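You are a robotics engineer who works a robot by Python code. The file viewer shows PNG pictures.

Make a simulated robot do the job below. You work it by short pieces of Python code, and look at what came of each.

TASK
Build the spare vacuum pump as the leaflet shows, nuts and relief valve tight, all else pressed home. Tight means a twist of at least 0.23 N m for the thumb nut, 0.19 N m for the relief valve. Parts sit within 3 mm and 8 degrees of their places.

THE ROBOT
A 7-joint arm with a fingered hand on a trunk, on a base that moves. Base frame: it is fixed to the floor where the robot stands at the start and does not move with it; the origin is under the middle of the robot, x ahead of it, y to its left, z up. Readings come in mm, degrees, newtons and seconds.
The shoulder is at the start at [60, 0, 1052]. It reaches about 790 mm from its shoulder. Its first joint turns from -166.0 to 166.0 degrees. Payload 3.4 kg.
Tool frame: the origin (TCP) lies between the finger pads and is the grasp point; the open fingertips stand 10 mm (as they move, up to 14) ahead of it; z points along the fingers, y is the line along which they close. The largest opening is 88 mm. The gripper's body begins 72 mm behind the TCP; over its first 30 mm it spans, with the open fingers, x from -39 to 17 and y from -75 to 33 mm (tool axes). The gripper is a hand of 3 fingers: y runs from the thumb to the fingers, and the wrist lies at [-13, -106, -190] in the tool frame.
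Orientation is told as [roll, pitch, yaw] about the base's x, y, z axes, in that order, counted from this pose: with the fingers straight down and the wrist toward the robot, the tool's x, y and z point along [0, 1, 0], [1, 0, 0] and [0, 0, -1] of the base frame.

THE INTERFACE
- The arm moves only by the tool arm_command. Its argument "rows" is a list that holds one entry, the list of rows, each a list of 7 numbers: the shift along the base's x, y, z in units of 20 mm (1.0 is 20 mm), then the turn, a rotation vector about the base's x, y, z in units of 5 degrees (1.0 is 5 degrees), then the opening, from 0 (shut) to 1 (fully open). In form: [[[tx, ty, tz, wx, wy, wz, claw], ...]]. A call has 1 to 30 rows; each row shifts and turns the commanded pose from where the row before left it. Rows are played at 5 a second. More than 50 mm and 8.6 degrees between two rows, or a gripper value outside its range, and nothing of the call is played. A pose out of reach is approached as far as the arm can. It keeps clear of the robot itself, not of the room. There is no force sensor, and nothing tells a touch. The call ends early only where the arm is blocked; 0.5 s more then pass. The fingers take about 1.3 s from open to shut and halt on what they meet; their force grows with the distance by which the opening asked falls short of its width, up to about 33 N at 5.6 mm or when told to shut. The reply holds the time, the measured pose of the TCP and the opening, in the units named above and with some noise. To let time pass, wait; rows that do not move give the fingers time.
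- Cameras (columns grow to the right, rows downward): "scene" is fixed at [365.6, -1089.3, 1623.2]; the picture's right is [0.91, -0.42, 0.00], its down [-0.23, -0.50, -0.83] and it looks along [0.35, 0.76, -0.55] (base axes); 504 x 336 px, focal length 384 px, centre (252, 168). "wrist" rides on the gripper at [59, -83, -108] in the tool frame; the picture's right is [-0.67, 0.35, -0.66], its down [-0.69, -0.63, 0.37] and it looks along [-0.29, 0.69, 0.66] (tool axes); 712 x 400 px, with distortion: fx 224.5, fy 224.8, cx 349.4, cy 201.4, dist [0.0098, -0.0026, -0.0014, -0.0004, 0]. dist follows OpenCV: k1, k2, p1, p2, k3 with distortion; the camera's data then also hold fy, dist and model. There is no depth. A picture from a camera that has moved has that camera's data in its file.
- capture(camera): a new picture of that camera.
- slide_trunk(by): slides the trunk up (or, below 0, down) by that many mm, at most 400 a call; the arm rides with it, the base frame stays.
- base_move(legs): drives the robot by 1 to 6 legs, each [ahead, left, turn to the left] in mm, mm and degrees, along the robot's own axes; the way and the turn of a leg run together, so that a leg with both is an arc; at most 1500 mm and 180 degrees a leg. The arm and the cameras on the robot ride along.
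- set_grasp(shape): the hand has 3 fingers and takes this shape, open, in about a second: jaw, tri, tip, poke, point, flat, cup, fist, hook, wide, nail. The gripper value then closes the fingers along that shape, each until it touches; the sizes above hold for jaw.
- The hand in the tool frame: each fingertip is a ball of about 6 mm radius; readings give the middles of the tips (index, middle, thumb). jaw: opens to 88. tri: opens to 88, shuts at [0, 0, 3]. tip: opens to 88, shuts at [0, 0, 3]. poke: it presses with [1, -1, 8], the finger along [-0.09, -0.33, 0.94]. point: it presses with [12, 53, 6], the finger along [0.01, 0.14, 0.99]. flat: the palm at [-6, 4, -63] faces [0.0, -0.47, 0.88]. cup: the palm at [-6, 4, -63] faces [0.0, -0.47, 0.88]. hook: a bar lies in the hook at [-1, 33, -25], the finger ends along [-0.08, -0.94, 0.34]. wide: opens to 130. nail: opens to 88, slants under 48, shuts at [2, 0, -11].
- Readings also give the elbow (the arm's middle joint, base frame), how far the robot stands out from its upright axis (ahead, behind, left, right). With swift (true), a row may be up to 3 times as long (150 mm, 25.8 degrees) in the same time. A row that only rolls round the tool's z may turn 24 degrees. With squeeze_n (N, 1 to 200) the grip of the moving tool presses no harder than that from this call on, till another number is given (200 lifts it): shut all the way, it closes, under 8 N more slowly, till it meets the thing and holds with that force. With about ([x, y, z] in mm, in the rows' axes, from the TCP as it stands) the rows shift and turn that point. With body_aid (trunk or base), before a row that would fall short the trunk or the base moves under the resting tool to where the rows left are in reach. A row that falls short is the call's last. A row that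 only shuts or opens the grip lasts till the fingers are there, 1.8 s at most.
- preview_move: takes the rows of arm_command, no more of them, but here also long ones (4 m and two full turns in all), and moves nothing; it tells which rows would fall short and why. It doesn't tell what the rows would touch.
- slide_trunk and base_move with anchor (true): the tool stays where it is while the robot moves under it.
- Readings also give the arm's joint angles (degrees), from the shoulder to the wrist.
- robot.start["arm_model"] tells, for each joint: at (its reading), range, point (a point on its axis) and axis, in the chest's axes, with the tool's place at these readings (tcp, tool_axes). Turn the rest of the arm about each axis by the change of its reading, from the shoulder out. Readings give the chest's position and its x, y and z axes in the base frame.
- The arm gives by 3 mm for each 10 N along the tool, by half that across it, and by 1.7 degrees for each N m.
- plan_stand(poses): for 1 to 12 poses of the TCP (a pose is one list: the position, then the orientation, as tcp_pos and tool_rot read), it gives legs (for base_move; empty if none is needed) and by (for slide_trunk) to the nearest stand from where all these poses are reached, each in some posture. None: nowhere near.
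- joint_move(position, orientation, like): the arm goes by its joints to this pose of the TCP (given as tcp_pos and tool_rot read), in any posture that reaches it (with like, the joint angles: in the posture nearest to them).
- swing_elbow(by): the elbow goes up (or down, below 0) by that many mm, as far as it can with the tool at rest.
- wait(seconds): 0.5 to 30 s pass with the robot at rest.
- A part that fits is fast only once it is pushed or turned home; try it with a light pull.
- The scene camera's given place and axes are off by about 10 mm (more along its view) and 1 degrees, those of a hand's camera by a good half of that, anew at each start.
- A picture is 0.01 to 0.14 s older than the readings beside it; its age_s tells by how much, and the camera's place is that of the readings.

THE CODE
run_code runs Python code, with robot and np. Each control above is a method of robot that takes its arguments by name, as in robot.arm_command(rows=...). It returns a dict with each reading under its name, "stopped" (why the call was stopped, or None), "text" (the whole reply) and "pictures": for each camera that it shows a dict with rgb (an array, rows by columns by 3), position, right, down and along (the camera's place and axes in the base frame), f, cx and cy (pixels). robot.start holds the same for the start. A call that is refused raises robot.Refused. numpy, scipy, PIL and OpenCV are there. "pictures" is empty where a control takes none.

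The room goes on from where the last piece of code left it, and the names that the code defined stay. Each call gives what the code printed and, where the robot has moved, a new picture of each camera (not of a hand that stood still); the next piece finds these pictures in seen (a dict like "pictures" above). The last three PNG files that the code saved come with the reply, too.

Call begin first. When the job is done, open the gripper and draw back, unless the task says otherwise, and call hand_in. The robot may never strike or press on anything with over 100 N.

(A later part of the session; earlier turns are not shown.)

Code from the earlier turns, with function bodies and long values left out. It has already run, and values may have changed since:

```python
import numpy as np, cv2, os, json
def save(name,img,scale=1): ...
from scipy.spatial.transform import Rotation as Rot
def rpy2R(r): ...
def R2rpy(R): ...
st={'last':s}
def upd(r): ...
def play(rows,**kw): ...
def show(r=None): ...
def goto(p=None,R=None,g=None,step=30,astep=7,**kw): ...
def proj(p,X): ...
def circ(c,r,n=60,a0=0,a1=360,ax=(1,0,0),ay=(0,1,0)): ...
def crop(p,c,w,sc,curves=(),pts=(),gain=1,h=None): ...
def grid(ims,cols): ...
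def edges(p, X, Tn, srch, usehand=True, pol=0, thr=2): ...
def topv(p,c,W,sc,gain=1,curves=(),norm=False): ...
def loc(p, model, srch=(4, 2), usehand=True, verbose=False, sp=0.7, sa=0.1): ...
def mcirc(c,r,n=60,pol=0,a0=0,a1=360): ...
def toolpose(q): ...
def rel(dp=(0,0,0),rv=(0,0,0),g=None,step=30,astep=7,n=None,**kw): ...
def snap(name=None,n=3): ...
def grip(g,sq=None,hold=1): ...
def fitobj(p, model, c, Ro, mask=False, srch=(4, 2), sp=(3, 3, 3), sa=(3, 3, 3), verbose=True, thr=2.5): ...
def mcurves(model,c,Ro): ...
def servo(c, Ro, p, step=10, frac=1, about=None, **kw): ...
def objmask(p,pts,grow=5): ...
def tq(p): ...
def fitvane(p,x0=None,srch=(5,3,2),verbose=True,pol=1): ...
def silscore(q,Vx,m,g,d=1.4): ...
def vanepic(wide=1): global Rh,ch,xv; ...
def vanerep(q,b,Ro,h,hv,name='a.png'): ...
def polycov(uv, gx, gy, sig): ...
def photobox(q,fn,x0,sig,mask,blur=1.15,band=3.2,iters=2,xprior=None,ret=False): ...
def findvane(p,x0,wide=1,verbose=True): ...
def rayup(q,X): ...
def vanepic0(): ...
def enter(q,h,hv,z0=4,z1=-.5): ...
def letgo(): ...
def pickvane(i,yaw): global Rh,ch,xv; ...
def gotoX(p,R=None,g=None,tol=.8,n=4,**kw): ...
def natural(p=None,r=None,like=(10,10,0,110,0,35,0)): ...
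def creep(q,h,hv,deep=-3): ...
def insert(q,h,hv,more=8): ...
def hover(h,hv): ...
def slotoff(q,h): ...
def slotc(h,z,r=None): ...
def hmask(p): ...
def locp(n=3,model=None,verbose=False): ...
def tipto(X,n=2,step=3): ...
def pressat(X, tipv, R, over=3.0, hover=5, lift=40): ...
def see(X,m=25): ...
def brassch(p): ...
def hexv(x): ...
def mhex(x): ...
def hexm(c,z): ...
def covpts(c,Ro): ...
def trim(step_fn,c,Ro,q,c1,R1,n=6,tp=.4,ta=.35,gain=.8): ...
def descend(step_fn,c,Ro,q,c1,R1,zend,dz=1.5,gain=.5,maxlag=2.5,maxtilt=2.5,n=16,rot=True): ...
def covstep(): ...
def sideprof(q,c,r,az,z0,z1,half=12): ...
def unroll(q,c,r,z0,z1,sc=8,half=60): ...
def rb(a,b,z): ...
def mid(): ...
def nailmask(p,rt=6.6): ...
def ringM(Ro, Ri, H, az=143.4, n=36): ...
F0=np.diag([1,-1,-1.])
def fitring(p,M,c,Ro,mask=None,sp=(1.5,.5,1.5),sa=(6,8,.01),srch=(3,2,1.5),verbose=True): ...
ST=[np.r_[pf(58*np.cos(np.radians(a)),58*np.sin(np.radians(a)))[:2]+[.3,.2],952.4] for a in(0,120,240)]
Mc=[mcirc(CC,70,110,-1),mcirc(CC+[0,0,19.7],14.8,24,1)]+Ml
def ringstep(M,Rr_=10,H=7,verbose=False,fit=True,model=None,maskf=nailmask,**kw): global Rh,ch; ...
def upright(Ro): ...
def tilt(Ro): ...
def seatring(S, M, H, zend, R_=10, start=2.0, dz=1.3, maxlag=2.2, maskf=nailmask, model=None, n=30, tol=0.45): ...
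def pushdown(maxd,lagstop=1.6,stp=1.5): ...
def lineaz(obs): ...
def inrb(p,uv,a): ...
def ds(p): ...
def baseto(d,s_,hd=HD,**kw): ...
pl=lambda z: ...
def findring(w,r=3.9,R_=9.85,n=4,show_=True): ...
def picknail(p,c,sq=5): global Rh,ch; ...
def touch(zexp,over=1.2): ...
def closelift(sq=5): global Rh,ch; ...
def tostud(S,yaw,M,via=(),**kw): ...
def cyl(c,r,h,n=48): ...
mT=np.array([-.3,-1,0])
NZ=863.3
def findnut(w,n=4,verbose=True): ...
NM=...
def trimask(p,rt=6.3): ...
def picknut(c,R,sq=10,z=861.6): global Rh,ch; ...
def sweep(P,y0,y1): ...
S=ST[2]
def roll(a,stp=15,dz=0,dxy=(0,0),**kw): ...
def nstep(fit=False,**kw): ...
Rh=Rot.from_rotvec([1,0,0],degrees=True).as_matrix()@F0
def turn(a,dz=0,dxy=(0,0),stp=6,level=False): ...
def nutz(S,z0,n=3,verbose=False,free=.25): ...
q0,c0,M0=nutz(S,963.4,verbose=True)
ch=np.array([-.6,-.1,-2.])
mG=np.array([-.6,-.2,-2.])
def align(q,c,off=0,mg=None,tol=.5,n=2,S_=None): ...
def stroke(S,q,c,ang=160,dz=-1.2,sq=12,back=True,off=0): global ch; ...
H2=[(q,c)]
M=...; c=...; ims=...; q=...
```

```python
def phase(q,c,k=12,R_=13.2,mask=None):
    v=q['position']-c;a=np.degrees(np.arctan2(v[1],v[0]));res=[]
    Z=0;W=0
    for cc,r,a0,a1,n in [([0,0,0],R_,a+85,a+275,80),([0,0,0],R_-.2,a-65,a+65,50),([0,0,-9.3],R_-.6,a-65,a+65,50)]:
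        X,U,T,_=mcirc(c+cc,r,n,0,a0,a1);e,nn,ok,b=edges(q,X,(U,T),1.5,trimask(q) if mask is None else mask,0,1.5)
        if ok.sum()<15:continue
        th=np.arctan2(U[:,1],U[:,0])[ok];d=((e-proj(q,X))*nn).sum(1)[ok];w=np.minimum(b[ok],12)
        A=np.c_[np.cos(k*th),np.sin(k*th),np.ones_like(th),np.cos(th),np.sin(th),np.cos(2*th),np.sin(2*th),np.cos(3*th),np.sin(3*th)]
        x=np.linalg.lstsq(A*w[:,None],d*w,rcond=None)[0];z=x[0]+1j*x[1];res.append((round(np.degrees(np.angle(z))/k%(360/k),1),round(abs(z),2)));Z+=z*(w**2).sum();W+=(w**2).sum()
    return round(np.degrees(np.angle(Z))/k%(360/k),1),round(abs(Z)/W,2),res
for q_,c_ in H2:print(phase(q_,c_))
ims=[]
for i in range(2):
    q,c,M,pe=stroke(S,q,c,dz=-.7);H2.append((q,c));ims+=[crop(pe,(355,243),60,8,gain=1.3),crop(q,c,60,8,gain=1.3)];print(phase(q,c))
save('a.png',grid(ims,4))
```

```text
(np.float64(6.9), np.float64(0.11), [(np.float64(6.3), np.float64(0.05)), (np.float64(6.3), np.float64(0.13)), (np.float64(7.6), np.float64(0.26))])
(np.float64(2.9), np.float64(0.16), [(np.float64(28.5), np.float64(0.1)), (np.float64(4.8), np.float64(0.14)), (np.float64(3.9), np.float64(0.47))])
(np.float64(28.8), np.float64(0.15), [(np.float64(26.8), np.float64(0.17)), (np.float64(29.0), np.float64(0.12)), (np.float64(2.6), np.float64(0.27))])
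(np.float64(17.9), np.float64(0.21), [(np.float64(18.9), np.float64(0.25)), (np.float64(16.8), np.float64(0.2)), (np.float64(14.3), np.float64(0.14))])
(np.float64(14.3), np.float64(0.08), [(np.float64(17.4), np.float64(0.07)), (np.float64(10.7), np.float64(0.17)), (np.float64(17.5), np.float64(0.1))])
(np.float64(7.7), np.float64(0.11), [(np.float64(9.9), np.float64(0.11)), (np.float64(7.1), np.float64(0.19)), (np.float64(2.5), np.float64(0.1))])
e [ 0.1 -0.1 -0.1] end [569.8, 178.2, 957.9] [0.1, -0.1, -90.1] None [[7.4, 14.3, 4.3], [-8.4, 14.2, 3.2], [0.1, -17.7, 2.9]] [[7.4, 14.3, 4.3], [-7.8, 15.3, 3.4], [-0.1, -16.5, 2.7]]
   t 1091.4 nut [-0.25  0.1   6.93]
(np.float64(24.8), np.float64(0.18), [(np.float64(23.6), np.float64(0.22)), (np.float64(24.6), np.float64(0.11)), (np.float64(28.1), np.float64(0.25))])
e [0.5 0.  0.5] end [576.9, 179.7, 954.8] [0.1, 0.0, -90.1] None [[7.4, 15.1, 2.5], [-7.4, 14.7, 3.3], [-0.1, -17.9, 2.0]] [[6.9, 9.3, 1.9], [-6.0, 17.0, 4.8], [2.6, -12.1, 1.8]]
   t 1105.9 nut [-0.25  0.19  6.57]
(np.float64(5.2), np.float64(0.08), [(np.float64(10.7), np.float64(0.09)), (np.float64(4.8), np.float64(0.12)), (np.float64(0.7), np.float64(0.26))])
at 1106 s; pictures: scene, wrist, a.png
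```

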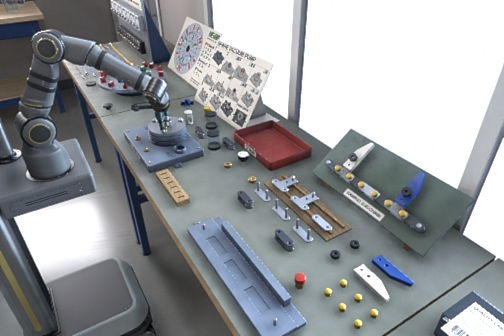

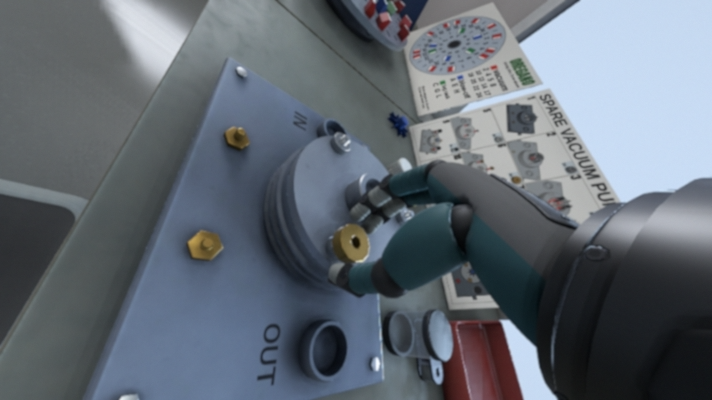

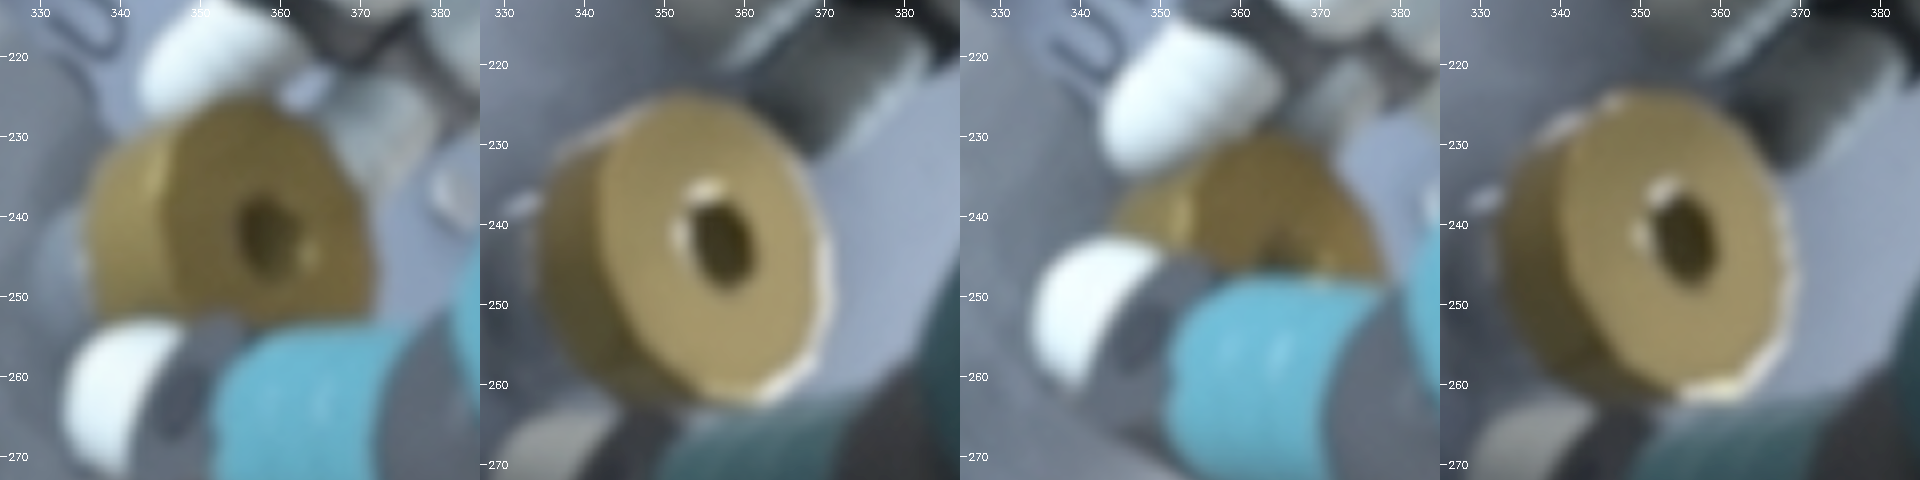

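```python
def locL(c,n=4,model=None,R_=14,H=14):
    p=snap(n=n);return loc(p,model or Mc,usehand=objmask(p,cyl(c,R_,H,16),4)|trimask(p),sp=2,sa=.6,srch=(4,2,1.5))
def twist(S,q,c,sq=22,steps=(10,8,8),back=True):
    global ch
    ch=mG.copy();q=align(q,[S[0],S[1],c[2]]);qa=locL(c)
    st['g']=0;r=play([[0,0,0,0,0,0,0]]*3,squeeze_n=sq);qb=locL(c);y0=R2rpy(toolpose(qa)[1])[2];P0=toolpose(qa)[0]
    print('closed: dyaw %.2f'%(R2rpy(toolpose(qb)[1])[2]-y0),(toolpose(qb)[0]-P0).round(1),r['fingertips']);tot=0;ims=[crop(qa,(355,243),60,6,gain=1.3)]
    for a in steps:
        turn(-a,stp=3);r=rel();tot+=a;qc=locL(c);P,Rr=toolpose(qc)
        print(' at',tot,'yawlag %.2f'%(R2rpy(Rr)[2]-y0+tot),'dP',(P-P0).round(1),r['fingertips']);ims.append(crop(qc,(355,243),60,6,gain=1.3))
        if np.linalg.norm(P-P0)>3.5:break
    st['g']=.42;play([[0,0,0,0,0,0,.42]]*3);qd=locL(c);P2,R2=toolpose(qd)
    print('opened: yaw give %.2f -> %.2f Nm'%(R2rpy(Rr)[2]-R2rpy(R2)[2],(R2rpy(Rr)[2]-R2rpy(R2)[2])/1.7),(P-P2).round(1))
    if back:turn(tot,stp=8)
    q,c,M=nutz(S,c[2]);print('nut',(c-S).round(2),phase(q,c)[:2]);ims.append(crop(q,(355,243),60,6,gain=1.3))
    save('a.png',grid(ims,5));return q,c
q,c=twist(S,q,c)
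```

```text
closed: dyaw -0.27 [ 0.2  0.4 -2.1] [[6.7, 14.3, 2.4], [-6.6, 12.6, 3.8], [0.4, -19.2, 1.7]]
 at 10 yawlag 0.07 dP [ 0.5  0.1 -2.5] [[8.2, 13.0, 3.4], [-7.4, 12.9, 2.9], [-0.7, -18.5, 1.7]]
 at 18 yawlag -0.01 dP [-0.4  0.6 -2.8] [[8.2, 13.0, 3.4], [-7.4, 12.9, 2.9], [-3.1, -17.8, 2.6]]
 at 26 yawlag 0.34 dP [-0.3  1.1 -2.9] [[7.8, 12.3, 2.7], [-7.4, 12.9, 2.9], [-1.5, -17.7, 2.0]]
opened: yaw give 0.62 -> 0.36 Nm [-0.2  0.9  0.1]
nut [-0.29  0.19  6.76] (np.float64(1.4), np.float64(0.1))
at 1118 s; pictures: scene, wrist, a.png
```

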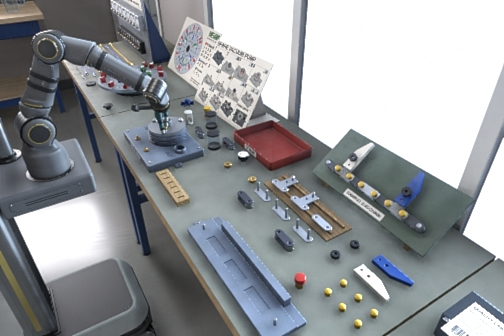

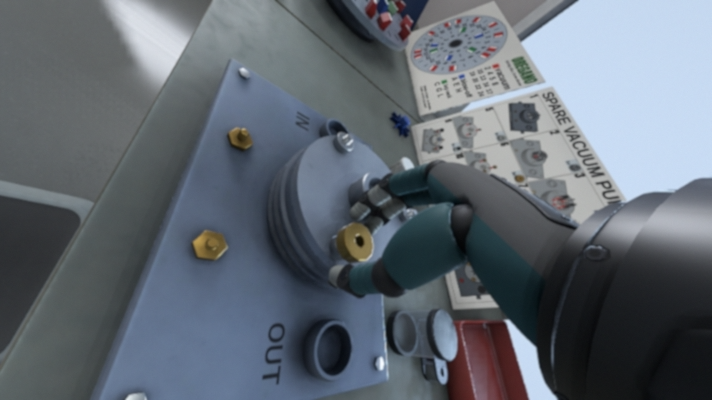

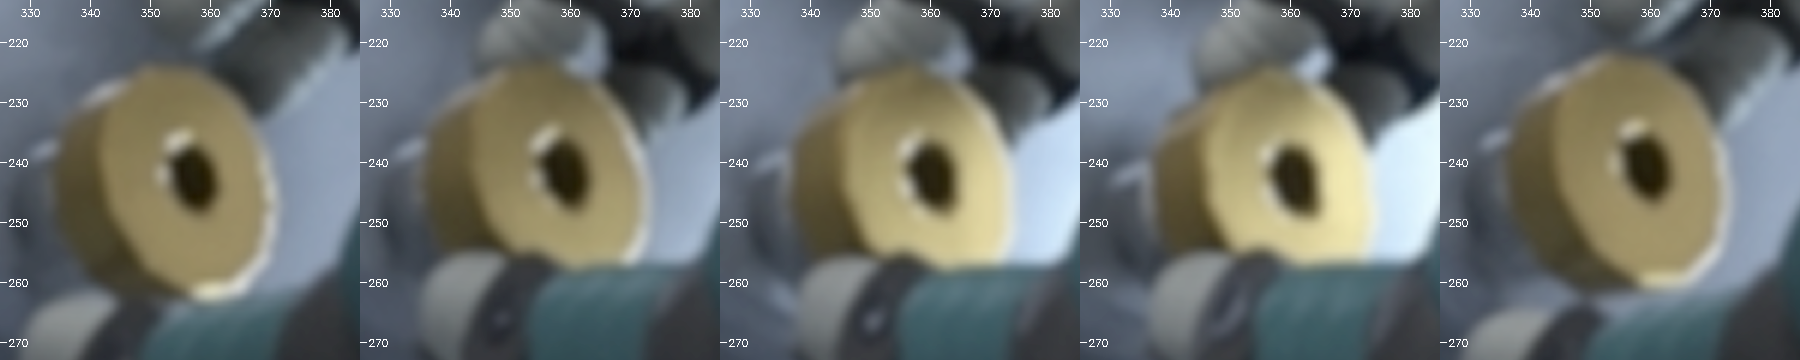

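```python
qprev=q;cprev=c
q,c=twist(S,q,c+[0,0,.5],sq=28,steps=(14,8,8))
def nuttop(q,c,W=34,sc=12):return topv(q,c,W,sc,gain=1.2)
save('b.png',grid([nuttop(*H2[-1]),nuttop(qprev,cprev),nuttop(q,c)],3))
```

```text
closed: dyaw -0.13 [ 1.2  0.8 -1.4] [[8.2, 12.0, 4.1], [-6.6, 12.2, 3.0], [-1.4, -19.0, 1.6]]
 at 14 yawlag -0.02 dP [ 2.3 -0.1 -1.4] [[12.3, 10.3, 3.0], [-9.4, 9.1, 1.3], [-2.4, -18.8, 1.6]]
 at 22 yawlag 0.03 dP [ 2.1 -0.3 -1.4] [[6.8, 12.5, 4.5], [-9.0, 9.7, 1.7], [-3.4, -17.9, 1.9]]
 at 30 yawlag 0.39 dP [ 1.6  0.2 -1.3] [[7.0, 12.3, 3.3], [-8.0, 10.7, 3.0], [4.0, -18.3, 1.9]]
opened: yaw give 0.40 -> 0.24 Nm [ 0.5 -0.4 -0. ]
nut [-0.36  0.21  6.6 ] (np.float64(20.1), np.float64(0.17))
at 1130 s; pictures: scene, wrist, a.png, b.png
```

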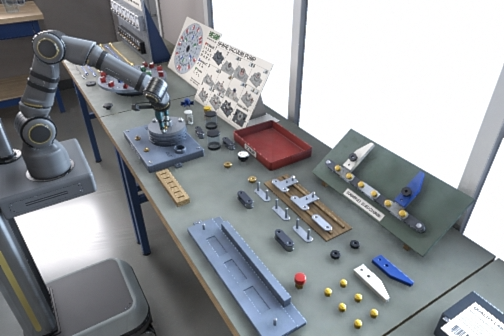

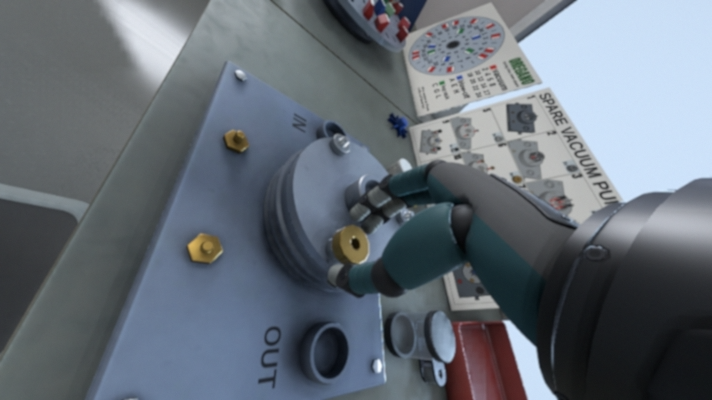

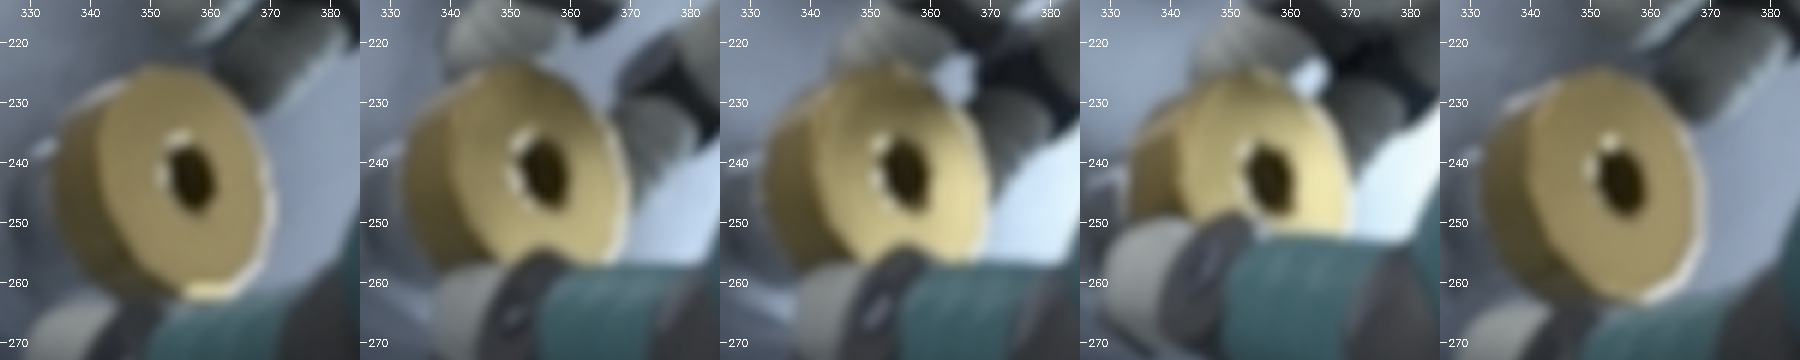

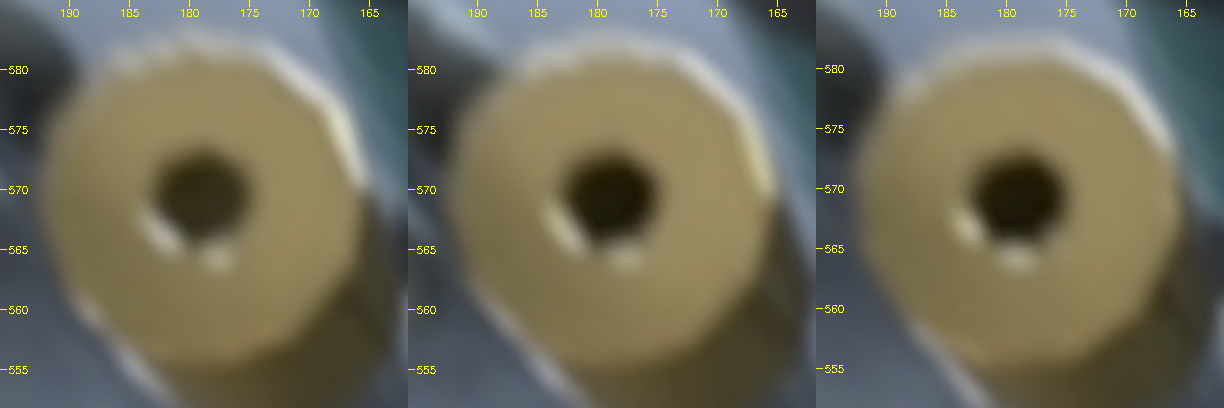

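```python
L=[(q,c)]
for i in range(2):
    q,c=twist(S,q,c+[0,0,.3],sq=26,steps=(12,7,6));L.append((q,c))
save('b.png',grid([nuttop(*a) for a in L],3))
```

```text
closed: dyaw 0.06 [-1.  -0.3 -1.5] [[6.8, 13.6, 3.9], [-8.1, 13.0, 2.5], [0.3, -16.3, 1.9]]
 at 12 yawlag 0.02 dP [-0.6  0.2 -1.5] [[6.8, 13.6, 3.9], [-6.5, 13.9, 3.7], [-2.5, -17.2, 2.2]]
 at 19 yawlag 0.39 dP [-0.1  0.3 -1.6] [[6.8, 13.6, 3.9], [-6.5, 13.9, 3.7], [-3.0, -16.5, 1.7]]
 at 25 yawlag 0.16 dP [ 2.1 -3.1 -1.8] [[10.0, 14.9, 3.3], [-7.9, 10.5, 1.9], [1.0, -16.1, 1.7]]
opened: yaw give 0.16 -> 0.09 Nm [ 2.4 -4.2 -0. ]
nut [-0.3   0.21  6.63] (np.float64(12.4), np.float64(0.09))
closed: dyaw -0.05 [ 0.1 -0.4 -1.8] [[8.4, 12.8, 2.9], [-8.5, 14.9, 3.2], [0.1, -17.3, 2.3]]
 at 12 yawlag 0.41 dP [-0.8  0.5 -1.9] [[7.0, 12.8, 2.9], [-8.5, 14.9, 3.2], [-3.3, -16.6, 2.0]]
 at 19 yawlag 0.64 dP [-0.3  1.  -2.1] [[7.9, 12.1, 3.5], [-8.0, 13.0, 3.2], [-1.9, -16.9, 2.3]]
 at 25 yawlag 0.73 dP [ 1.4  0.  -2.2] [[4.1, 13.9, 2.6], [-7.8, 12.3, 3.8], [-1.0, -18.1, 2.6]]
opened: yaw give 0.46 -> 0.27 Nm [-0.  -1.2  0.2]
nut [-0.2   0.    6.63] (np.float64(5.7), np.float64(0.13))
at 1154 s; pictures: scene, wrist, a.png, b.png
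```

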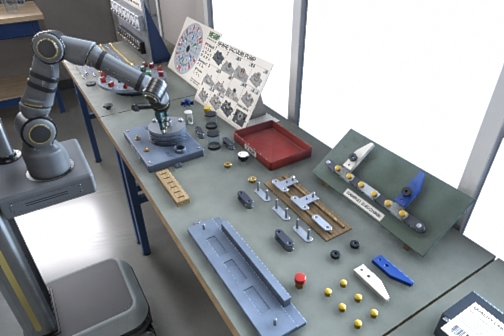

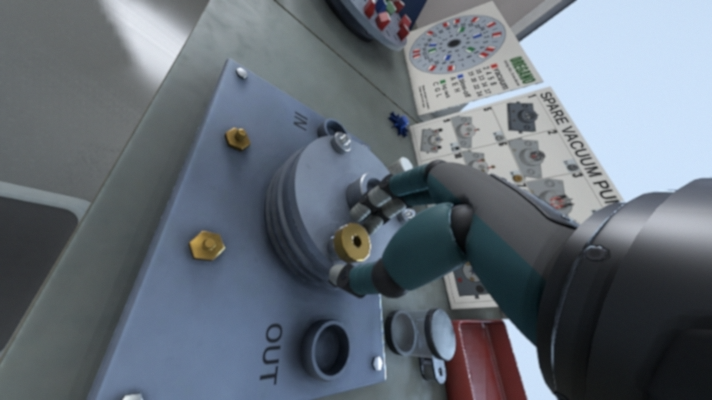

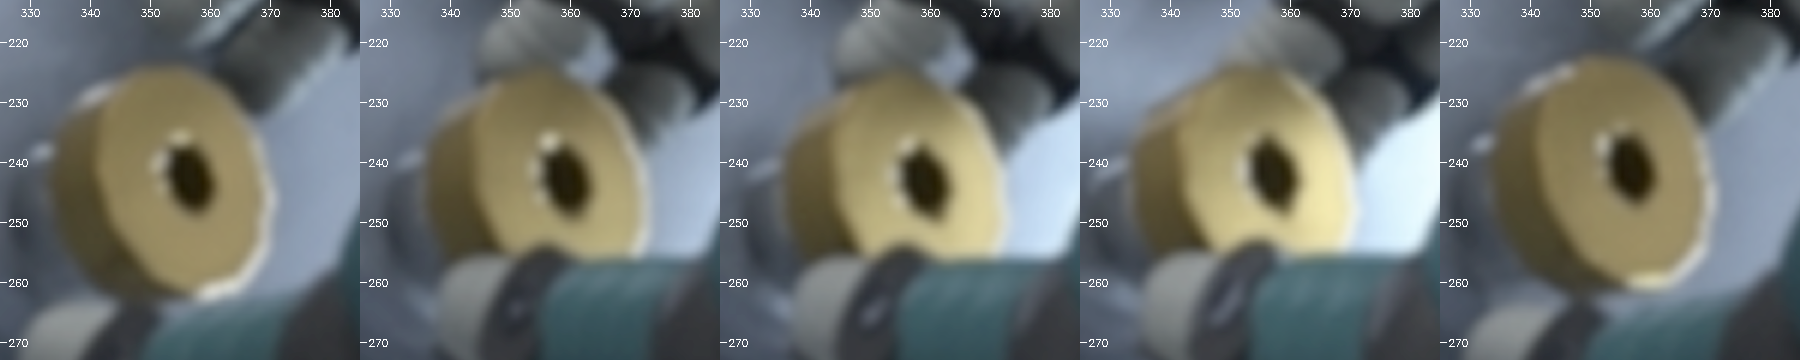

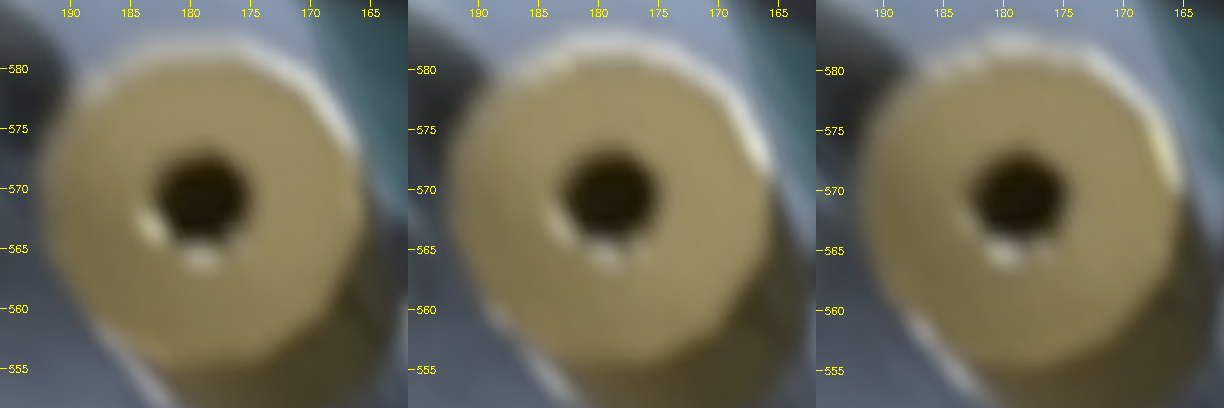

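```python
def yp(c):
    q=locL(c);P,Rr=toolpose(q);return np.r_[P,R2rpy(Rr)]
np.set_printoptions(precision=2,suppress=True)
a0=yp(c);print(yp(c)-a0)
for g in (.47,.42,.47,.42):
    st['g']=g;r=play([[0,0,0,0,0,0,g]]*3);print(g,yp(c)-a0,r['tool_rot'],r['chest position'][2])
upd(robot.wait(seconds=1));print('wait',yp(c)-a0)
```

```text
[-0.01 -0.    0.03  0.01  0.    0.  ]
0.47 [-0.42 -0.45  0.34  0.06 -0.09  0.11] [0.1, -0.1, 69.4] 1050.4
0.42 [-0.36  0.08 -0.73  0.23  0.13  0.22] [0.3, 0.1, 69.5] 1050.4
0.47 [-0.24 -0.75  0.37  0.13 -0.02  0.09] [0.0, 0.0, 69.3] 1050.4
0.42 [-0.52  0.21 -0.59  0.2   0.06  0.22] [0.2, 0.0, 69.4] 1050.4
wait [-0.13 -0.03  0.37  0.12 -0.1   0.13]
at 1159 s; pictures: scene, wrist
```

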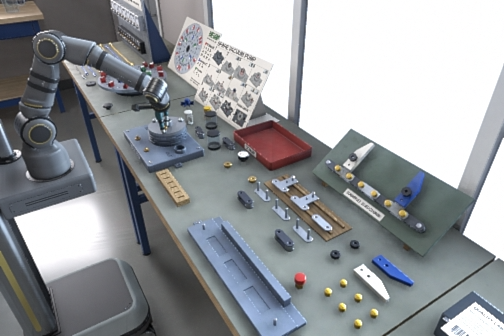

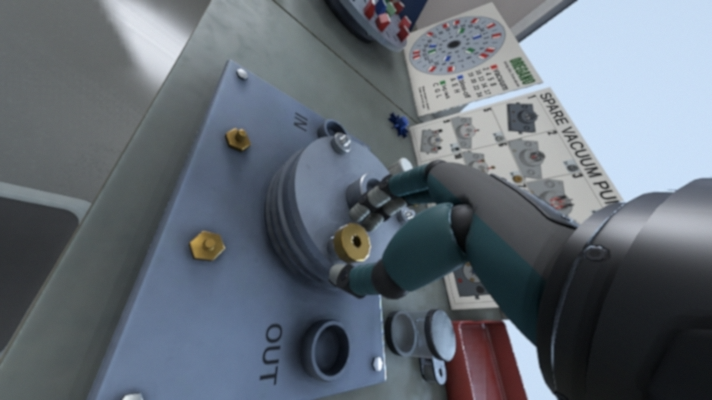

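```python
def settle(t=.8):return upd(robot.wait(seconds=t))
def twist(S,q,c,sq=33,steps=(12,6,4),back=True,off=0,lim=3.,sv=True):
    global ch
    ch=mG.copy();q=align(q,[S[0],S[1],c[2]],off+1.0)
    st['g']=0;r=play([[0,0,0,0,0,0,0]]*2,squeeze_n=sq);settle(.5);a0=yp(c);tot=0;ims=[];out=[]
    for a in steps:
        turn(-a,stp=3);r=settle(.5);tot+=a;a1=yp(c);out.append('%d: lag %.2f dP %.1f th %.1f ix %.1f'%(tot,a1[5]-a0[5]+tot,np.linalg.norm((a1-a0)[:2]),r['fingertips'][2][0],r['fingertips'][0][0]))
        if np.linalg.norm((a1-a0)[:2])>lim:break
    st['g']=.42;play([[0,0,0,0,0,0,.42]]*2);settle();a2=yp(c)
    print(' | '.join(out),' give %.2f -> %.2f Nm'%(a1[5]-a2[5],(a1[5]-a2[5])/1.7),(a1-a2)[:3])
    if back:turn(tot,stp=8)
    q,c,M=nutz(S,c[2]);print('   nut',(c-S).round(2),float(phase(q,c)[0]))
    return q,c
L=[(q,c)]
for i in range(3):
    q,c=twist(S,q,c);L.append((q,c))
save('b.png',grid([nuttop(*a) for a in L],4))
```

```text
12: lag 0.08 dP 0.9 th -1.5 ix 4.9 | 18: lag -0.11 dP 0.5 th -4.0 ix 8.6 | 22: lag -0.19 dP 3.4 th -0.3 ix 8.0  give -0.09 -> -0.05 Nm [ 2.81 -3.27 -0.07]
   nut [-0.29  0.19  6.65] 3.7
12: lag -0.08 dP 1.3 th -4.2 ix 7.9 | 18: lag 0.69 dP 3.3 th -4.9 ix 4.1  give 0.92 -> 0.54 Nm [-2.57  1.79 -0.65]
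   nut [-0.39  0.23  6.81] 1.6
12: lag 0.48 dP 2.0 th -2.2 ix 9.0 | 18: lag 0.52 dP 2.6 th -2.8 ix 9.0 | 22: lag 1.01 dP 3.2 th -2.8 ix 7.5  give 0.62 -> 0.36 Nm [0.13 0.15 0.02]
   nut [-0.35  0.28  6.54] 28.3
at 1195 s; pictures: scene, wrist, b.png
```

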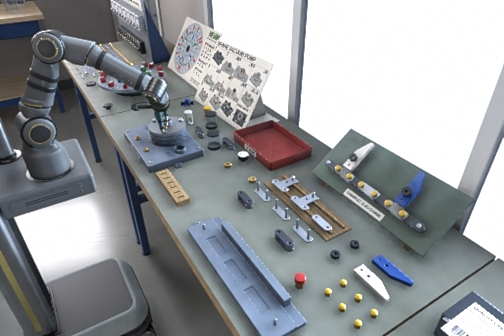

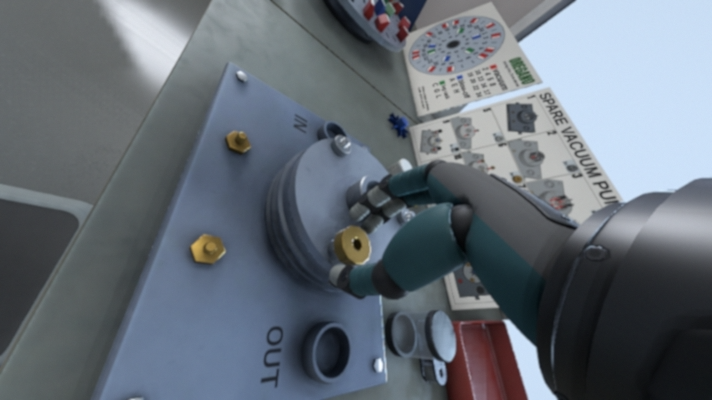

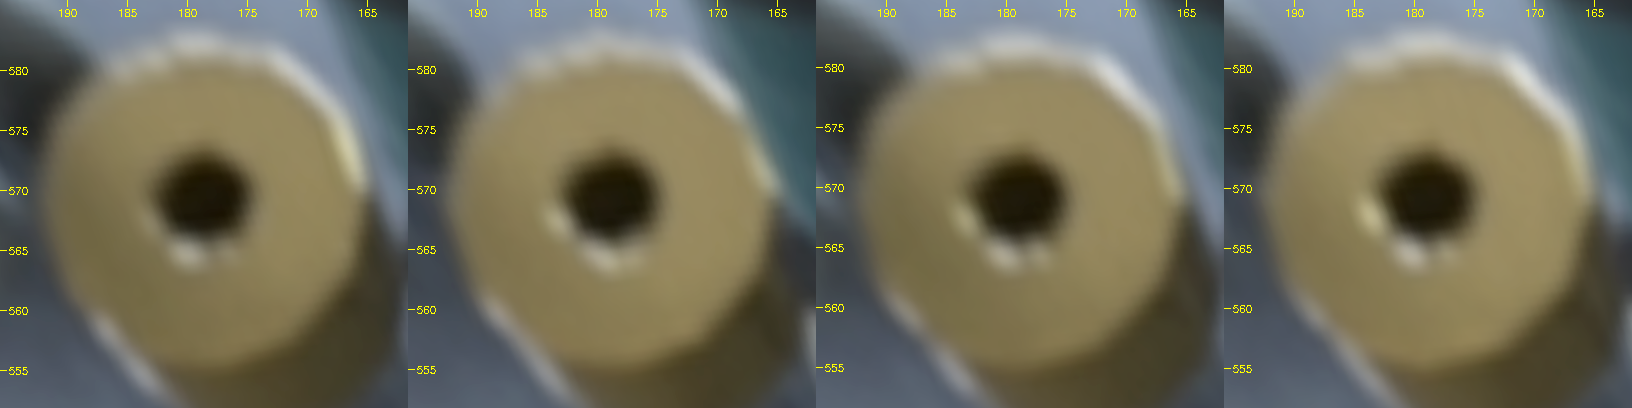

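```python
NUTS={2:(q,c)}
show(rel([0,0,15],step=5));show(rel([0,0,45],step=20))
grip(.45,sq=12)
show(goto([620,80,1020],[0,0,15],step=30))
natural([720,-10,980],[0,0,5])
N1=np.array([743.3,-13,NZ]);R=rpy2R([0,0,5]);t=N1-R@mT;t[2]=900
show(gotoX(t,R,step=25))
p,c,M=findnut(N1);print(c)
mT=np.array([-.5,-.3,0])
t=c-R@mT;t[2]=874;show(gotoX(t,R,step=10))
p2,c2,M2=findnut(c);print(c2)
save('a.png',grid([crop(p,c,70,8,mcurves(M,c,np.eye(3)),gain=1.3),crop(p2,c2,70,8,mcurves(M2,c2,np.eye(3)),gain=1.3)],2),1)
```

```text
t 1196.5 tcp [568.9, 181.0, 973.7] rot [0.1, -0.2, 69.2] w 37.3 j [-8.5, 17.4, -33.6, 106.1, 51.9, 67.5, -110.5] stop None
t 1197.6 tcp [568.5, 181.2, 1018.0] rot [0.1, -0.2, 69.2] w 37.3 j [-9.3, 13.1, -34.1, 102.3, 47.4, 71.7, -103.7] stop None
grip 39.1 [[8.2, 25.3, 3.9], [-7.4, 25.9, 3.0], [0.2, -26.0, 1.8]] [569.0, 181.0, 1017.9]
t 1200.3 tcp [619.9, 79.3, 1021.1] rot [0.1, 0.1, 15.0] w 39.3 j [-14.8, 12.3, -46.7, 104.4, 45.5, 44.7, -63.8] stop None
t 1202.3 tcp [721.2, -9.3, 980.6] rot [-0.1, 0.1, 5.4] w 39.3 j [42.4, 37.7, 17.2, 72.2, 11.2, 39.2, -36.7] stop None
t 1206.6 tcp [745.1, -13.3, 900.0] rot [-0.1, 0.2, 5.2] w 39.3 j [40.4, 49.6, 16.5, 67.8, 10.6, 32.0, -38.7] stop None
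  obj d [ 0.36 -0.27  0.   -0.   -0.   -0.  ] n 69 inl 39 med 0.41
[743.76 -12.72 863.3 ]
t 1210.4 tcp [743.9, -14.5, 874.3] rot [-0.3, -0.2, 5.0] w 39.3 j [41.0, 51.8, 17.2, 69.4, 10.9, 28.1, -40.3] stop None
  obj d [ 0.83 -0.37  0.   -0.   -0.   -0.  ] n 66 inl 47 med 0.37
[744.22 -13.95 863.3 ]
at 1210 s; pictures: scene, wrist, a.png
```

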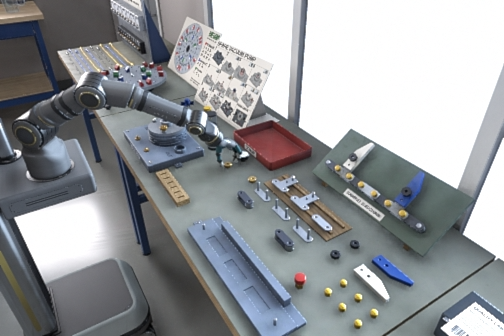

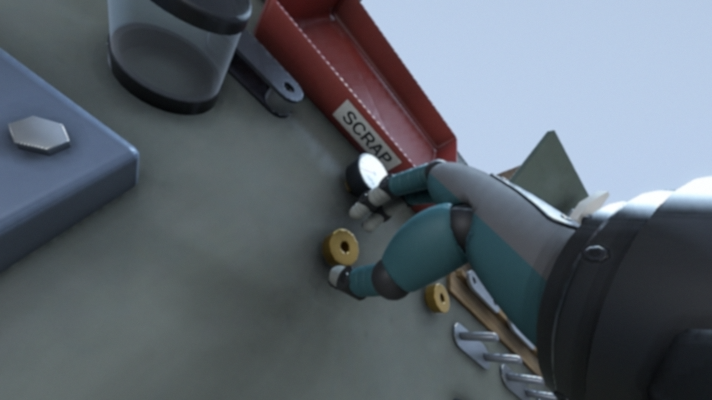

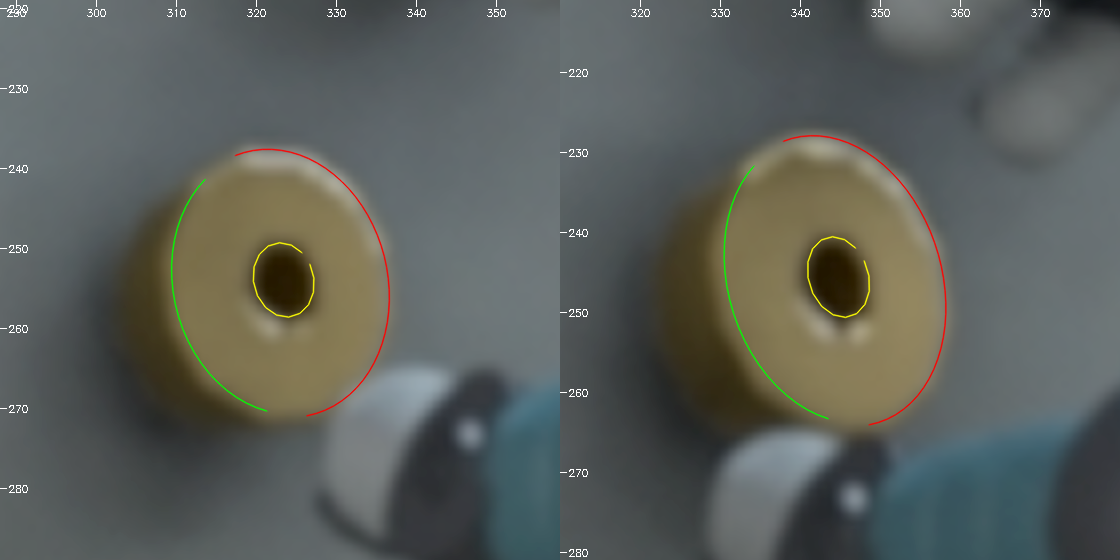

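```python
picknut(c2,R)
S=ST[0]
show(goto([735,-10,1010],step=25))
show(goto([S[0],S[1],1020],[0,0,10],step=25))
natural([S[0],S[1],1010],[0,0,10])
def nut_over(S):
    global Rh
    show(goto([S[0],S[1],990],[0,0,70]));settle()
    Rh=F0.copy()
    q,c1,R1=nstep(True,verbose=True,sp=(1,.7,.3),sa=(1,1,.01));print(c1-S,tilt(R1))
    Rh=F0.copy();q,c1,R1=nstep()
    servo(S+[0,0,14+6],upright(R1),q,step=6);settle()
    q,c1,R1=nstep(True,verbose=True,sp=(.7,.5,.2),sa=(.5,.5,.01));print(c1-S,tilt(R1));show()
    save('b.png',grid([crop(q,(345,245),70,10,mcurves(NM,c1,R1)+[circ(S,3.5),circ(c1-R1[:,2]*14,3.9)],gain=1.3),crop(q,(290,230),280,2.5,[m[0] for m in Mc])],2))
nut_over(S)
```

```text
touch [744.1, -13.5, 861.6] lag 0.0
grip 18.8 [[7.0, 12.8, 3.4], [-6.6, 12.6, 3.3], [-1.3, -21.7, 2.1]] [744.0, -13.4, 861.6]
grip 16.3 [[7.4, 13.2, 4.2], [-6.9, 11.0, 3.9], [-1.1, -21.5, 3.4]] [744.1, -13.6, 861.8]
[[7.4, 13.2, 4.2], [-6.9, 11.0, 3.9], [-1.1, -21.5, 3.4]] 15.9
  obj d [ 2.26 -1.98 -0.1  -1.31 -0.86 -0.  ] n 72 inl 55 med 0.24
  ring [ 2.06 -2.68 -1.6 ] tilt [-1.31 -0.86 -0.  ]
t 1219.1 tcp [734.4, -8.7, 1009.8] rot [0.2, -0.5, 4.9] w 16.0 j [40.0, 39.0, 15.7, 64.6, 10.3, 44.4, -33.7] stop None
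t 1221.8 tcp [649.1, 241.6, 1020.7] rot [-0.1, 0.1, 10.0] w 15.8 j [15.7, 10.4, 16.4, 102.9, -2.0, 30.2, -2.1] stop None
t 1222.9 tcp [649.8, 239.1, 1009.9] rot [0.0, 0.1, 10.0] w 15.8 j [9.1, 10.8, 9.0, 104.3, 1.1, 28.3, -4.6] stop None
t 1225.3 tcp [649.4, 240.8, 990.5] rot [0.0, -0.4, 69.9] w 14.8 j [28.7, 29.8, 23.6, 83.9, 28.1, 59.1, -84.8] stop None
  obj d [ 0.42 -0.51 -0.15 -0.64 -1.73  0.  ] n 75 inl 53 med 0.29
  ring [ 2.48 -3.19 -1.75] tilt [-0.64 -1.73  0.  ]
  loc [-0.97 -0.38 -0.45 -0.02  0.   -0.05] n 199 inl 168 med 0.19
[-4.01 -1.06 38.74] 1.9309572383724698
  obj d [ 0.1  -0.18 -0.13 -0.37 -0.54  0.  ] n 78 inl 51 med 0.36
  ring [ 2.58 -3.37 -1.88] tilt [-0.37 -0.54  0.  ]
  loc [-0.51 -0.09  0.09 -0.01 -0.04 -0.06] n 194 inl 159 med 0.21
[-1.24 -0.44 20.63] 0.8135620917034622
t 1228.2 tcp [651.3, 241.9, 971.0] rot [0.0, -0.2, 69.9] w 14.2 j [28.3, 31.8, 23.5, 84.6, 28.0, 56.8, -85.9] stop None
at 1228 s; pictures: scene, wrist, a.png, b.png
```

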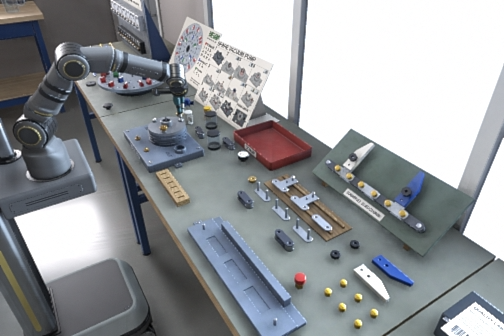

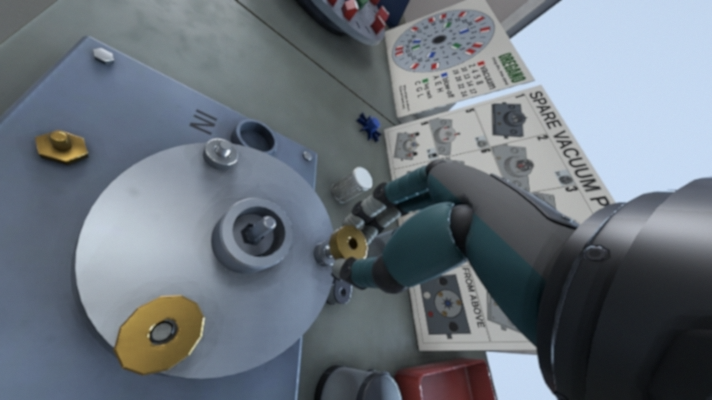

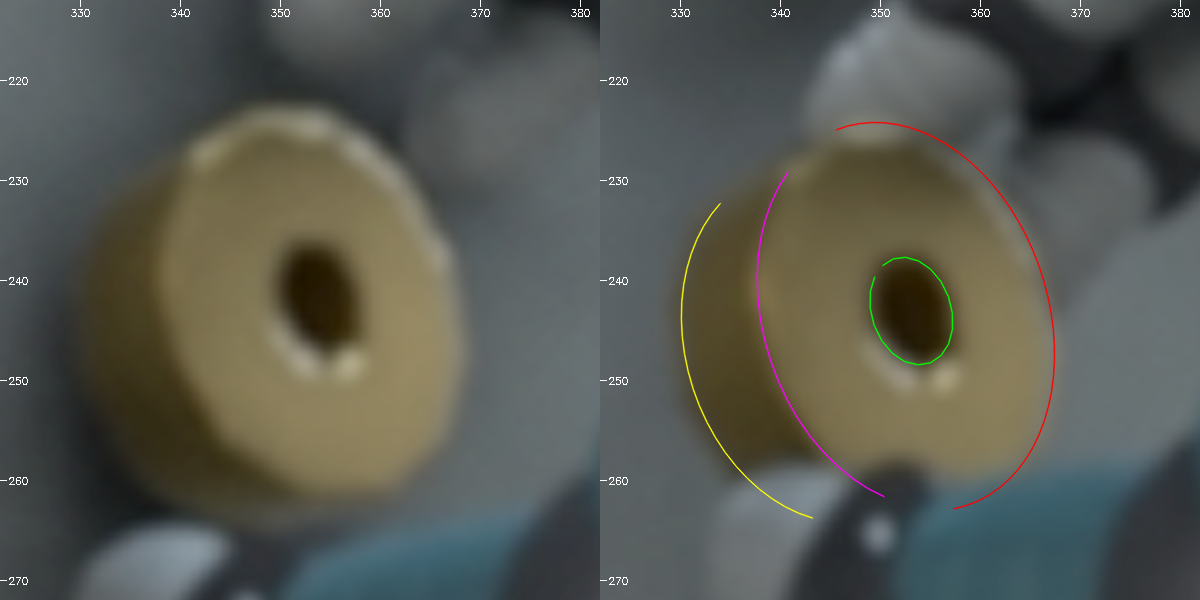

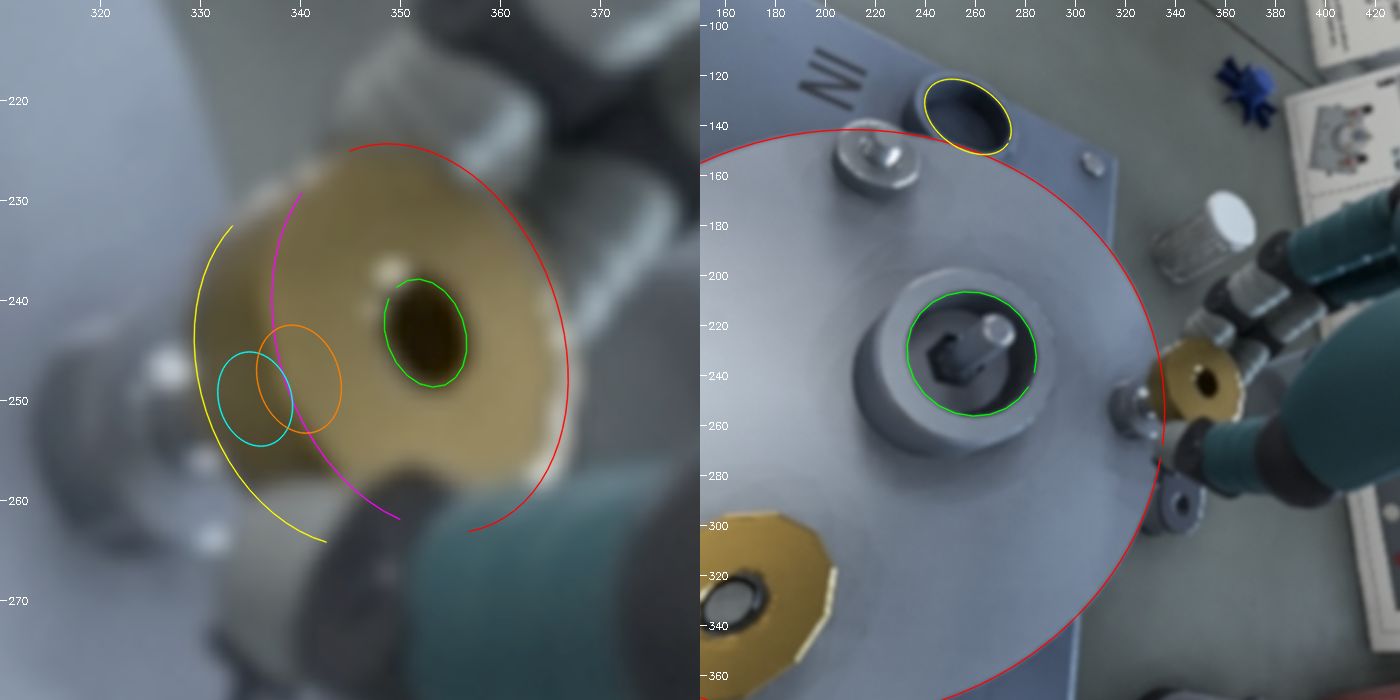

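```python
def nut_start(S):
    global ch
    ok,q,c1,R1=seatring(S,NM,14,959.5,R_=13.3,maskf=trimask,maxlag=1.9,dz=1.1);print(ok,c1-S,st['last']['fingertips'])
    q,c1,R1=nstep(True,verbose=True,sp=(.7,.5,.5),sa=(1.5,1.5,.01));print(c1-S,tilt(R1))
    ims=[crop(q,(348,243),60,7,mcurves(NM,c1,R1),gain=1.3)]
    if c1[2]-S[2]>12.9 or np.linalg.norm((c1-S)[:2])>1.3:
        save('a.png',ims[0]);print('not on');return None
    for i in range(4):
        r=turn(-40,dz=-.15,level=(i==0))
        q,c1,R1=nstep(True,sp=(.5,.5,.5),sa=(1,1,.01));print(r['tcp_pos'],r['tool_rot'],'nut',(c1-S).round(2),'ch',ch.round(1),r['fingertips'])
        ims.append(crop(q,(348,243),60,6,mcurves(NM,c1,R1),gain=1.3))
        if r['stopped']:break
    save('a.png',grid(ims,4));return c1
c1=nut_start(S)
```

```text
e 0.53 -0.23 up 3.75 lag 0.0
  e 0.35 0.01 up 2.37 lag 0.0
  e 0.30 0.33 up 1.90 lag 0.6
  e -0.36 -0.02 up 0.17 lag 0.0
  e -0.40 -0.04 up 0.09 lag 1.0
  e -0.75 -0.14 up -2.15 lag 0.0
  e -0.72 0.14 up -2.61 lag 1.7
  e -0.58 0.17 up -3.35 lag 2.9
resist
False [-0.7   0.19 10.65] [[7.3, 11.7, 4.2], [-8.1, 9.9, 3.1], [-0.3, -21.0, 3.2]]
  obj d [-0.22  0.22 -0.92 -0.62 -1.92  0.  ] n 71 inl 52 med 0.3
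  ring [ 2.37 -3.15 -2.8 ] tilt [-1.   -2.46 -0.  ]
  loc [-1.61  0.68 -1.04  0.    0.02 -0.06] n 187 inl 148 med 0.2
[-0.43  0.33 11.58] 2.5305302457002714
[652.9, 238.8, 960.8] [-0.1, -0.2, 30.0] nut [ 0.03  0.13 11.05] ch [ 2.5 -3.1 -3.2] [[8.2, 11.7, 2.9], [-7.1, 10.1, 2.7], [-2.3, -20.0, 1.8]]
[652.5, 237.2, 961.9] [0.0, -0.3, -9.9] nut [-0.54 -0.17 11.05] ch [ 2.6 -3.8 -3. ] [[8.2, 11.7, 2.9], [-7.1, 10.1, 2.7], [-2.3, -20.0, 1.8]]
[649.5, 234.6, 960.7] [0.0, -0.2, -50.0] nut [-0.45 -0.15 11.02] ch [ 3.  -3.6 -3.4] [[8.2, 11.7, 2.9], [-7.1, 10.1, 2.7], [-0.5, -19.9, 1.4]]
[646.8, 235.4, 960.5] [0.2, -0.6, -89.7] nut [ 0.55  0.02 11.89] ch [ 3.2 -3.4 -3.7] [[7.8, 12.2, 4.8], [-7.1, 10.1, 2.7], [0.0, -19.8, 2.1]]
at 1241 s; pictures: scene, wrist, a.png
```

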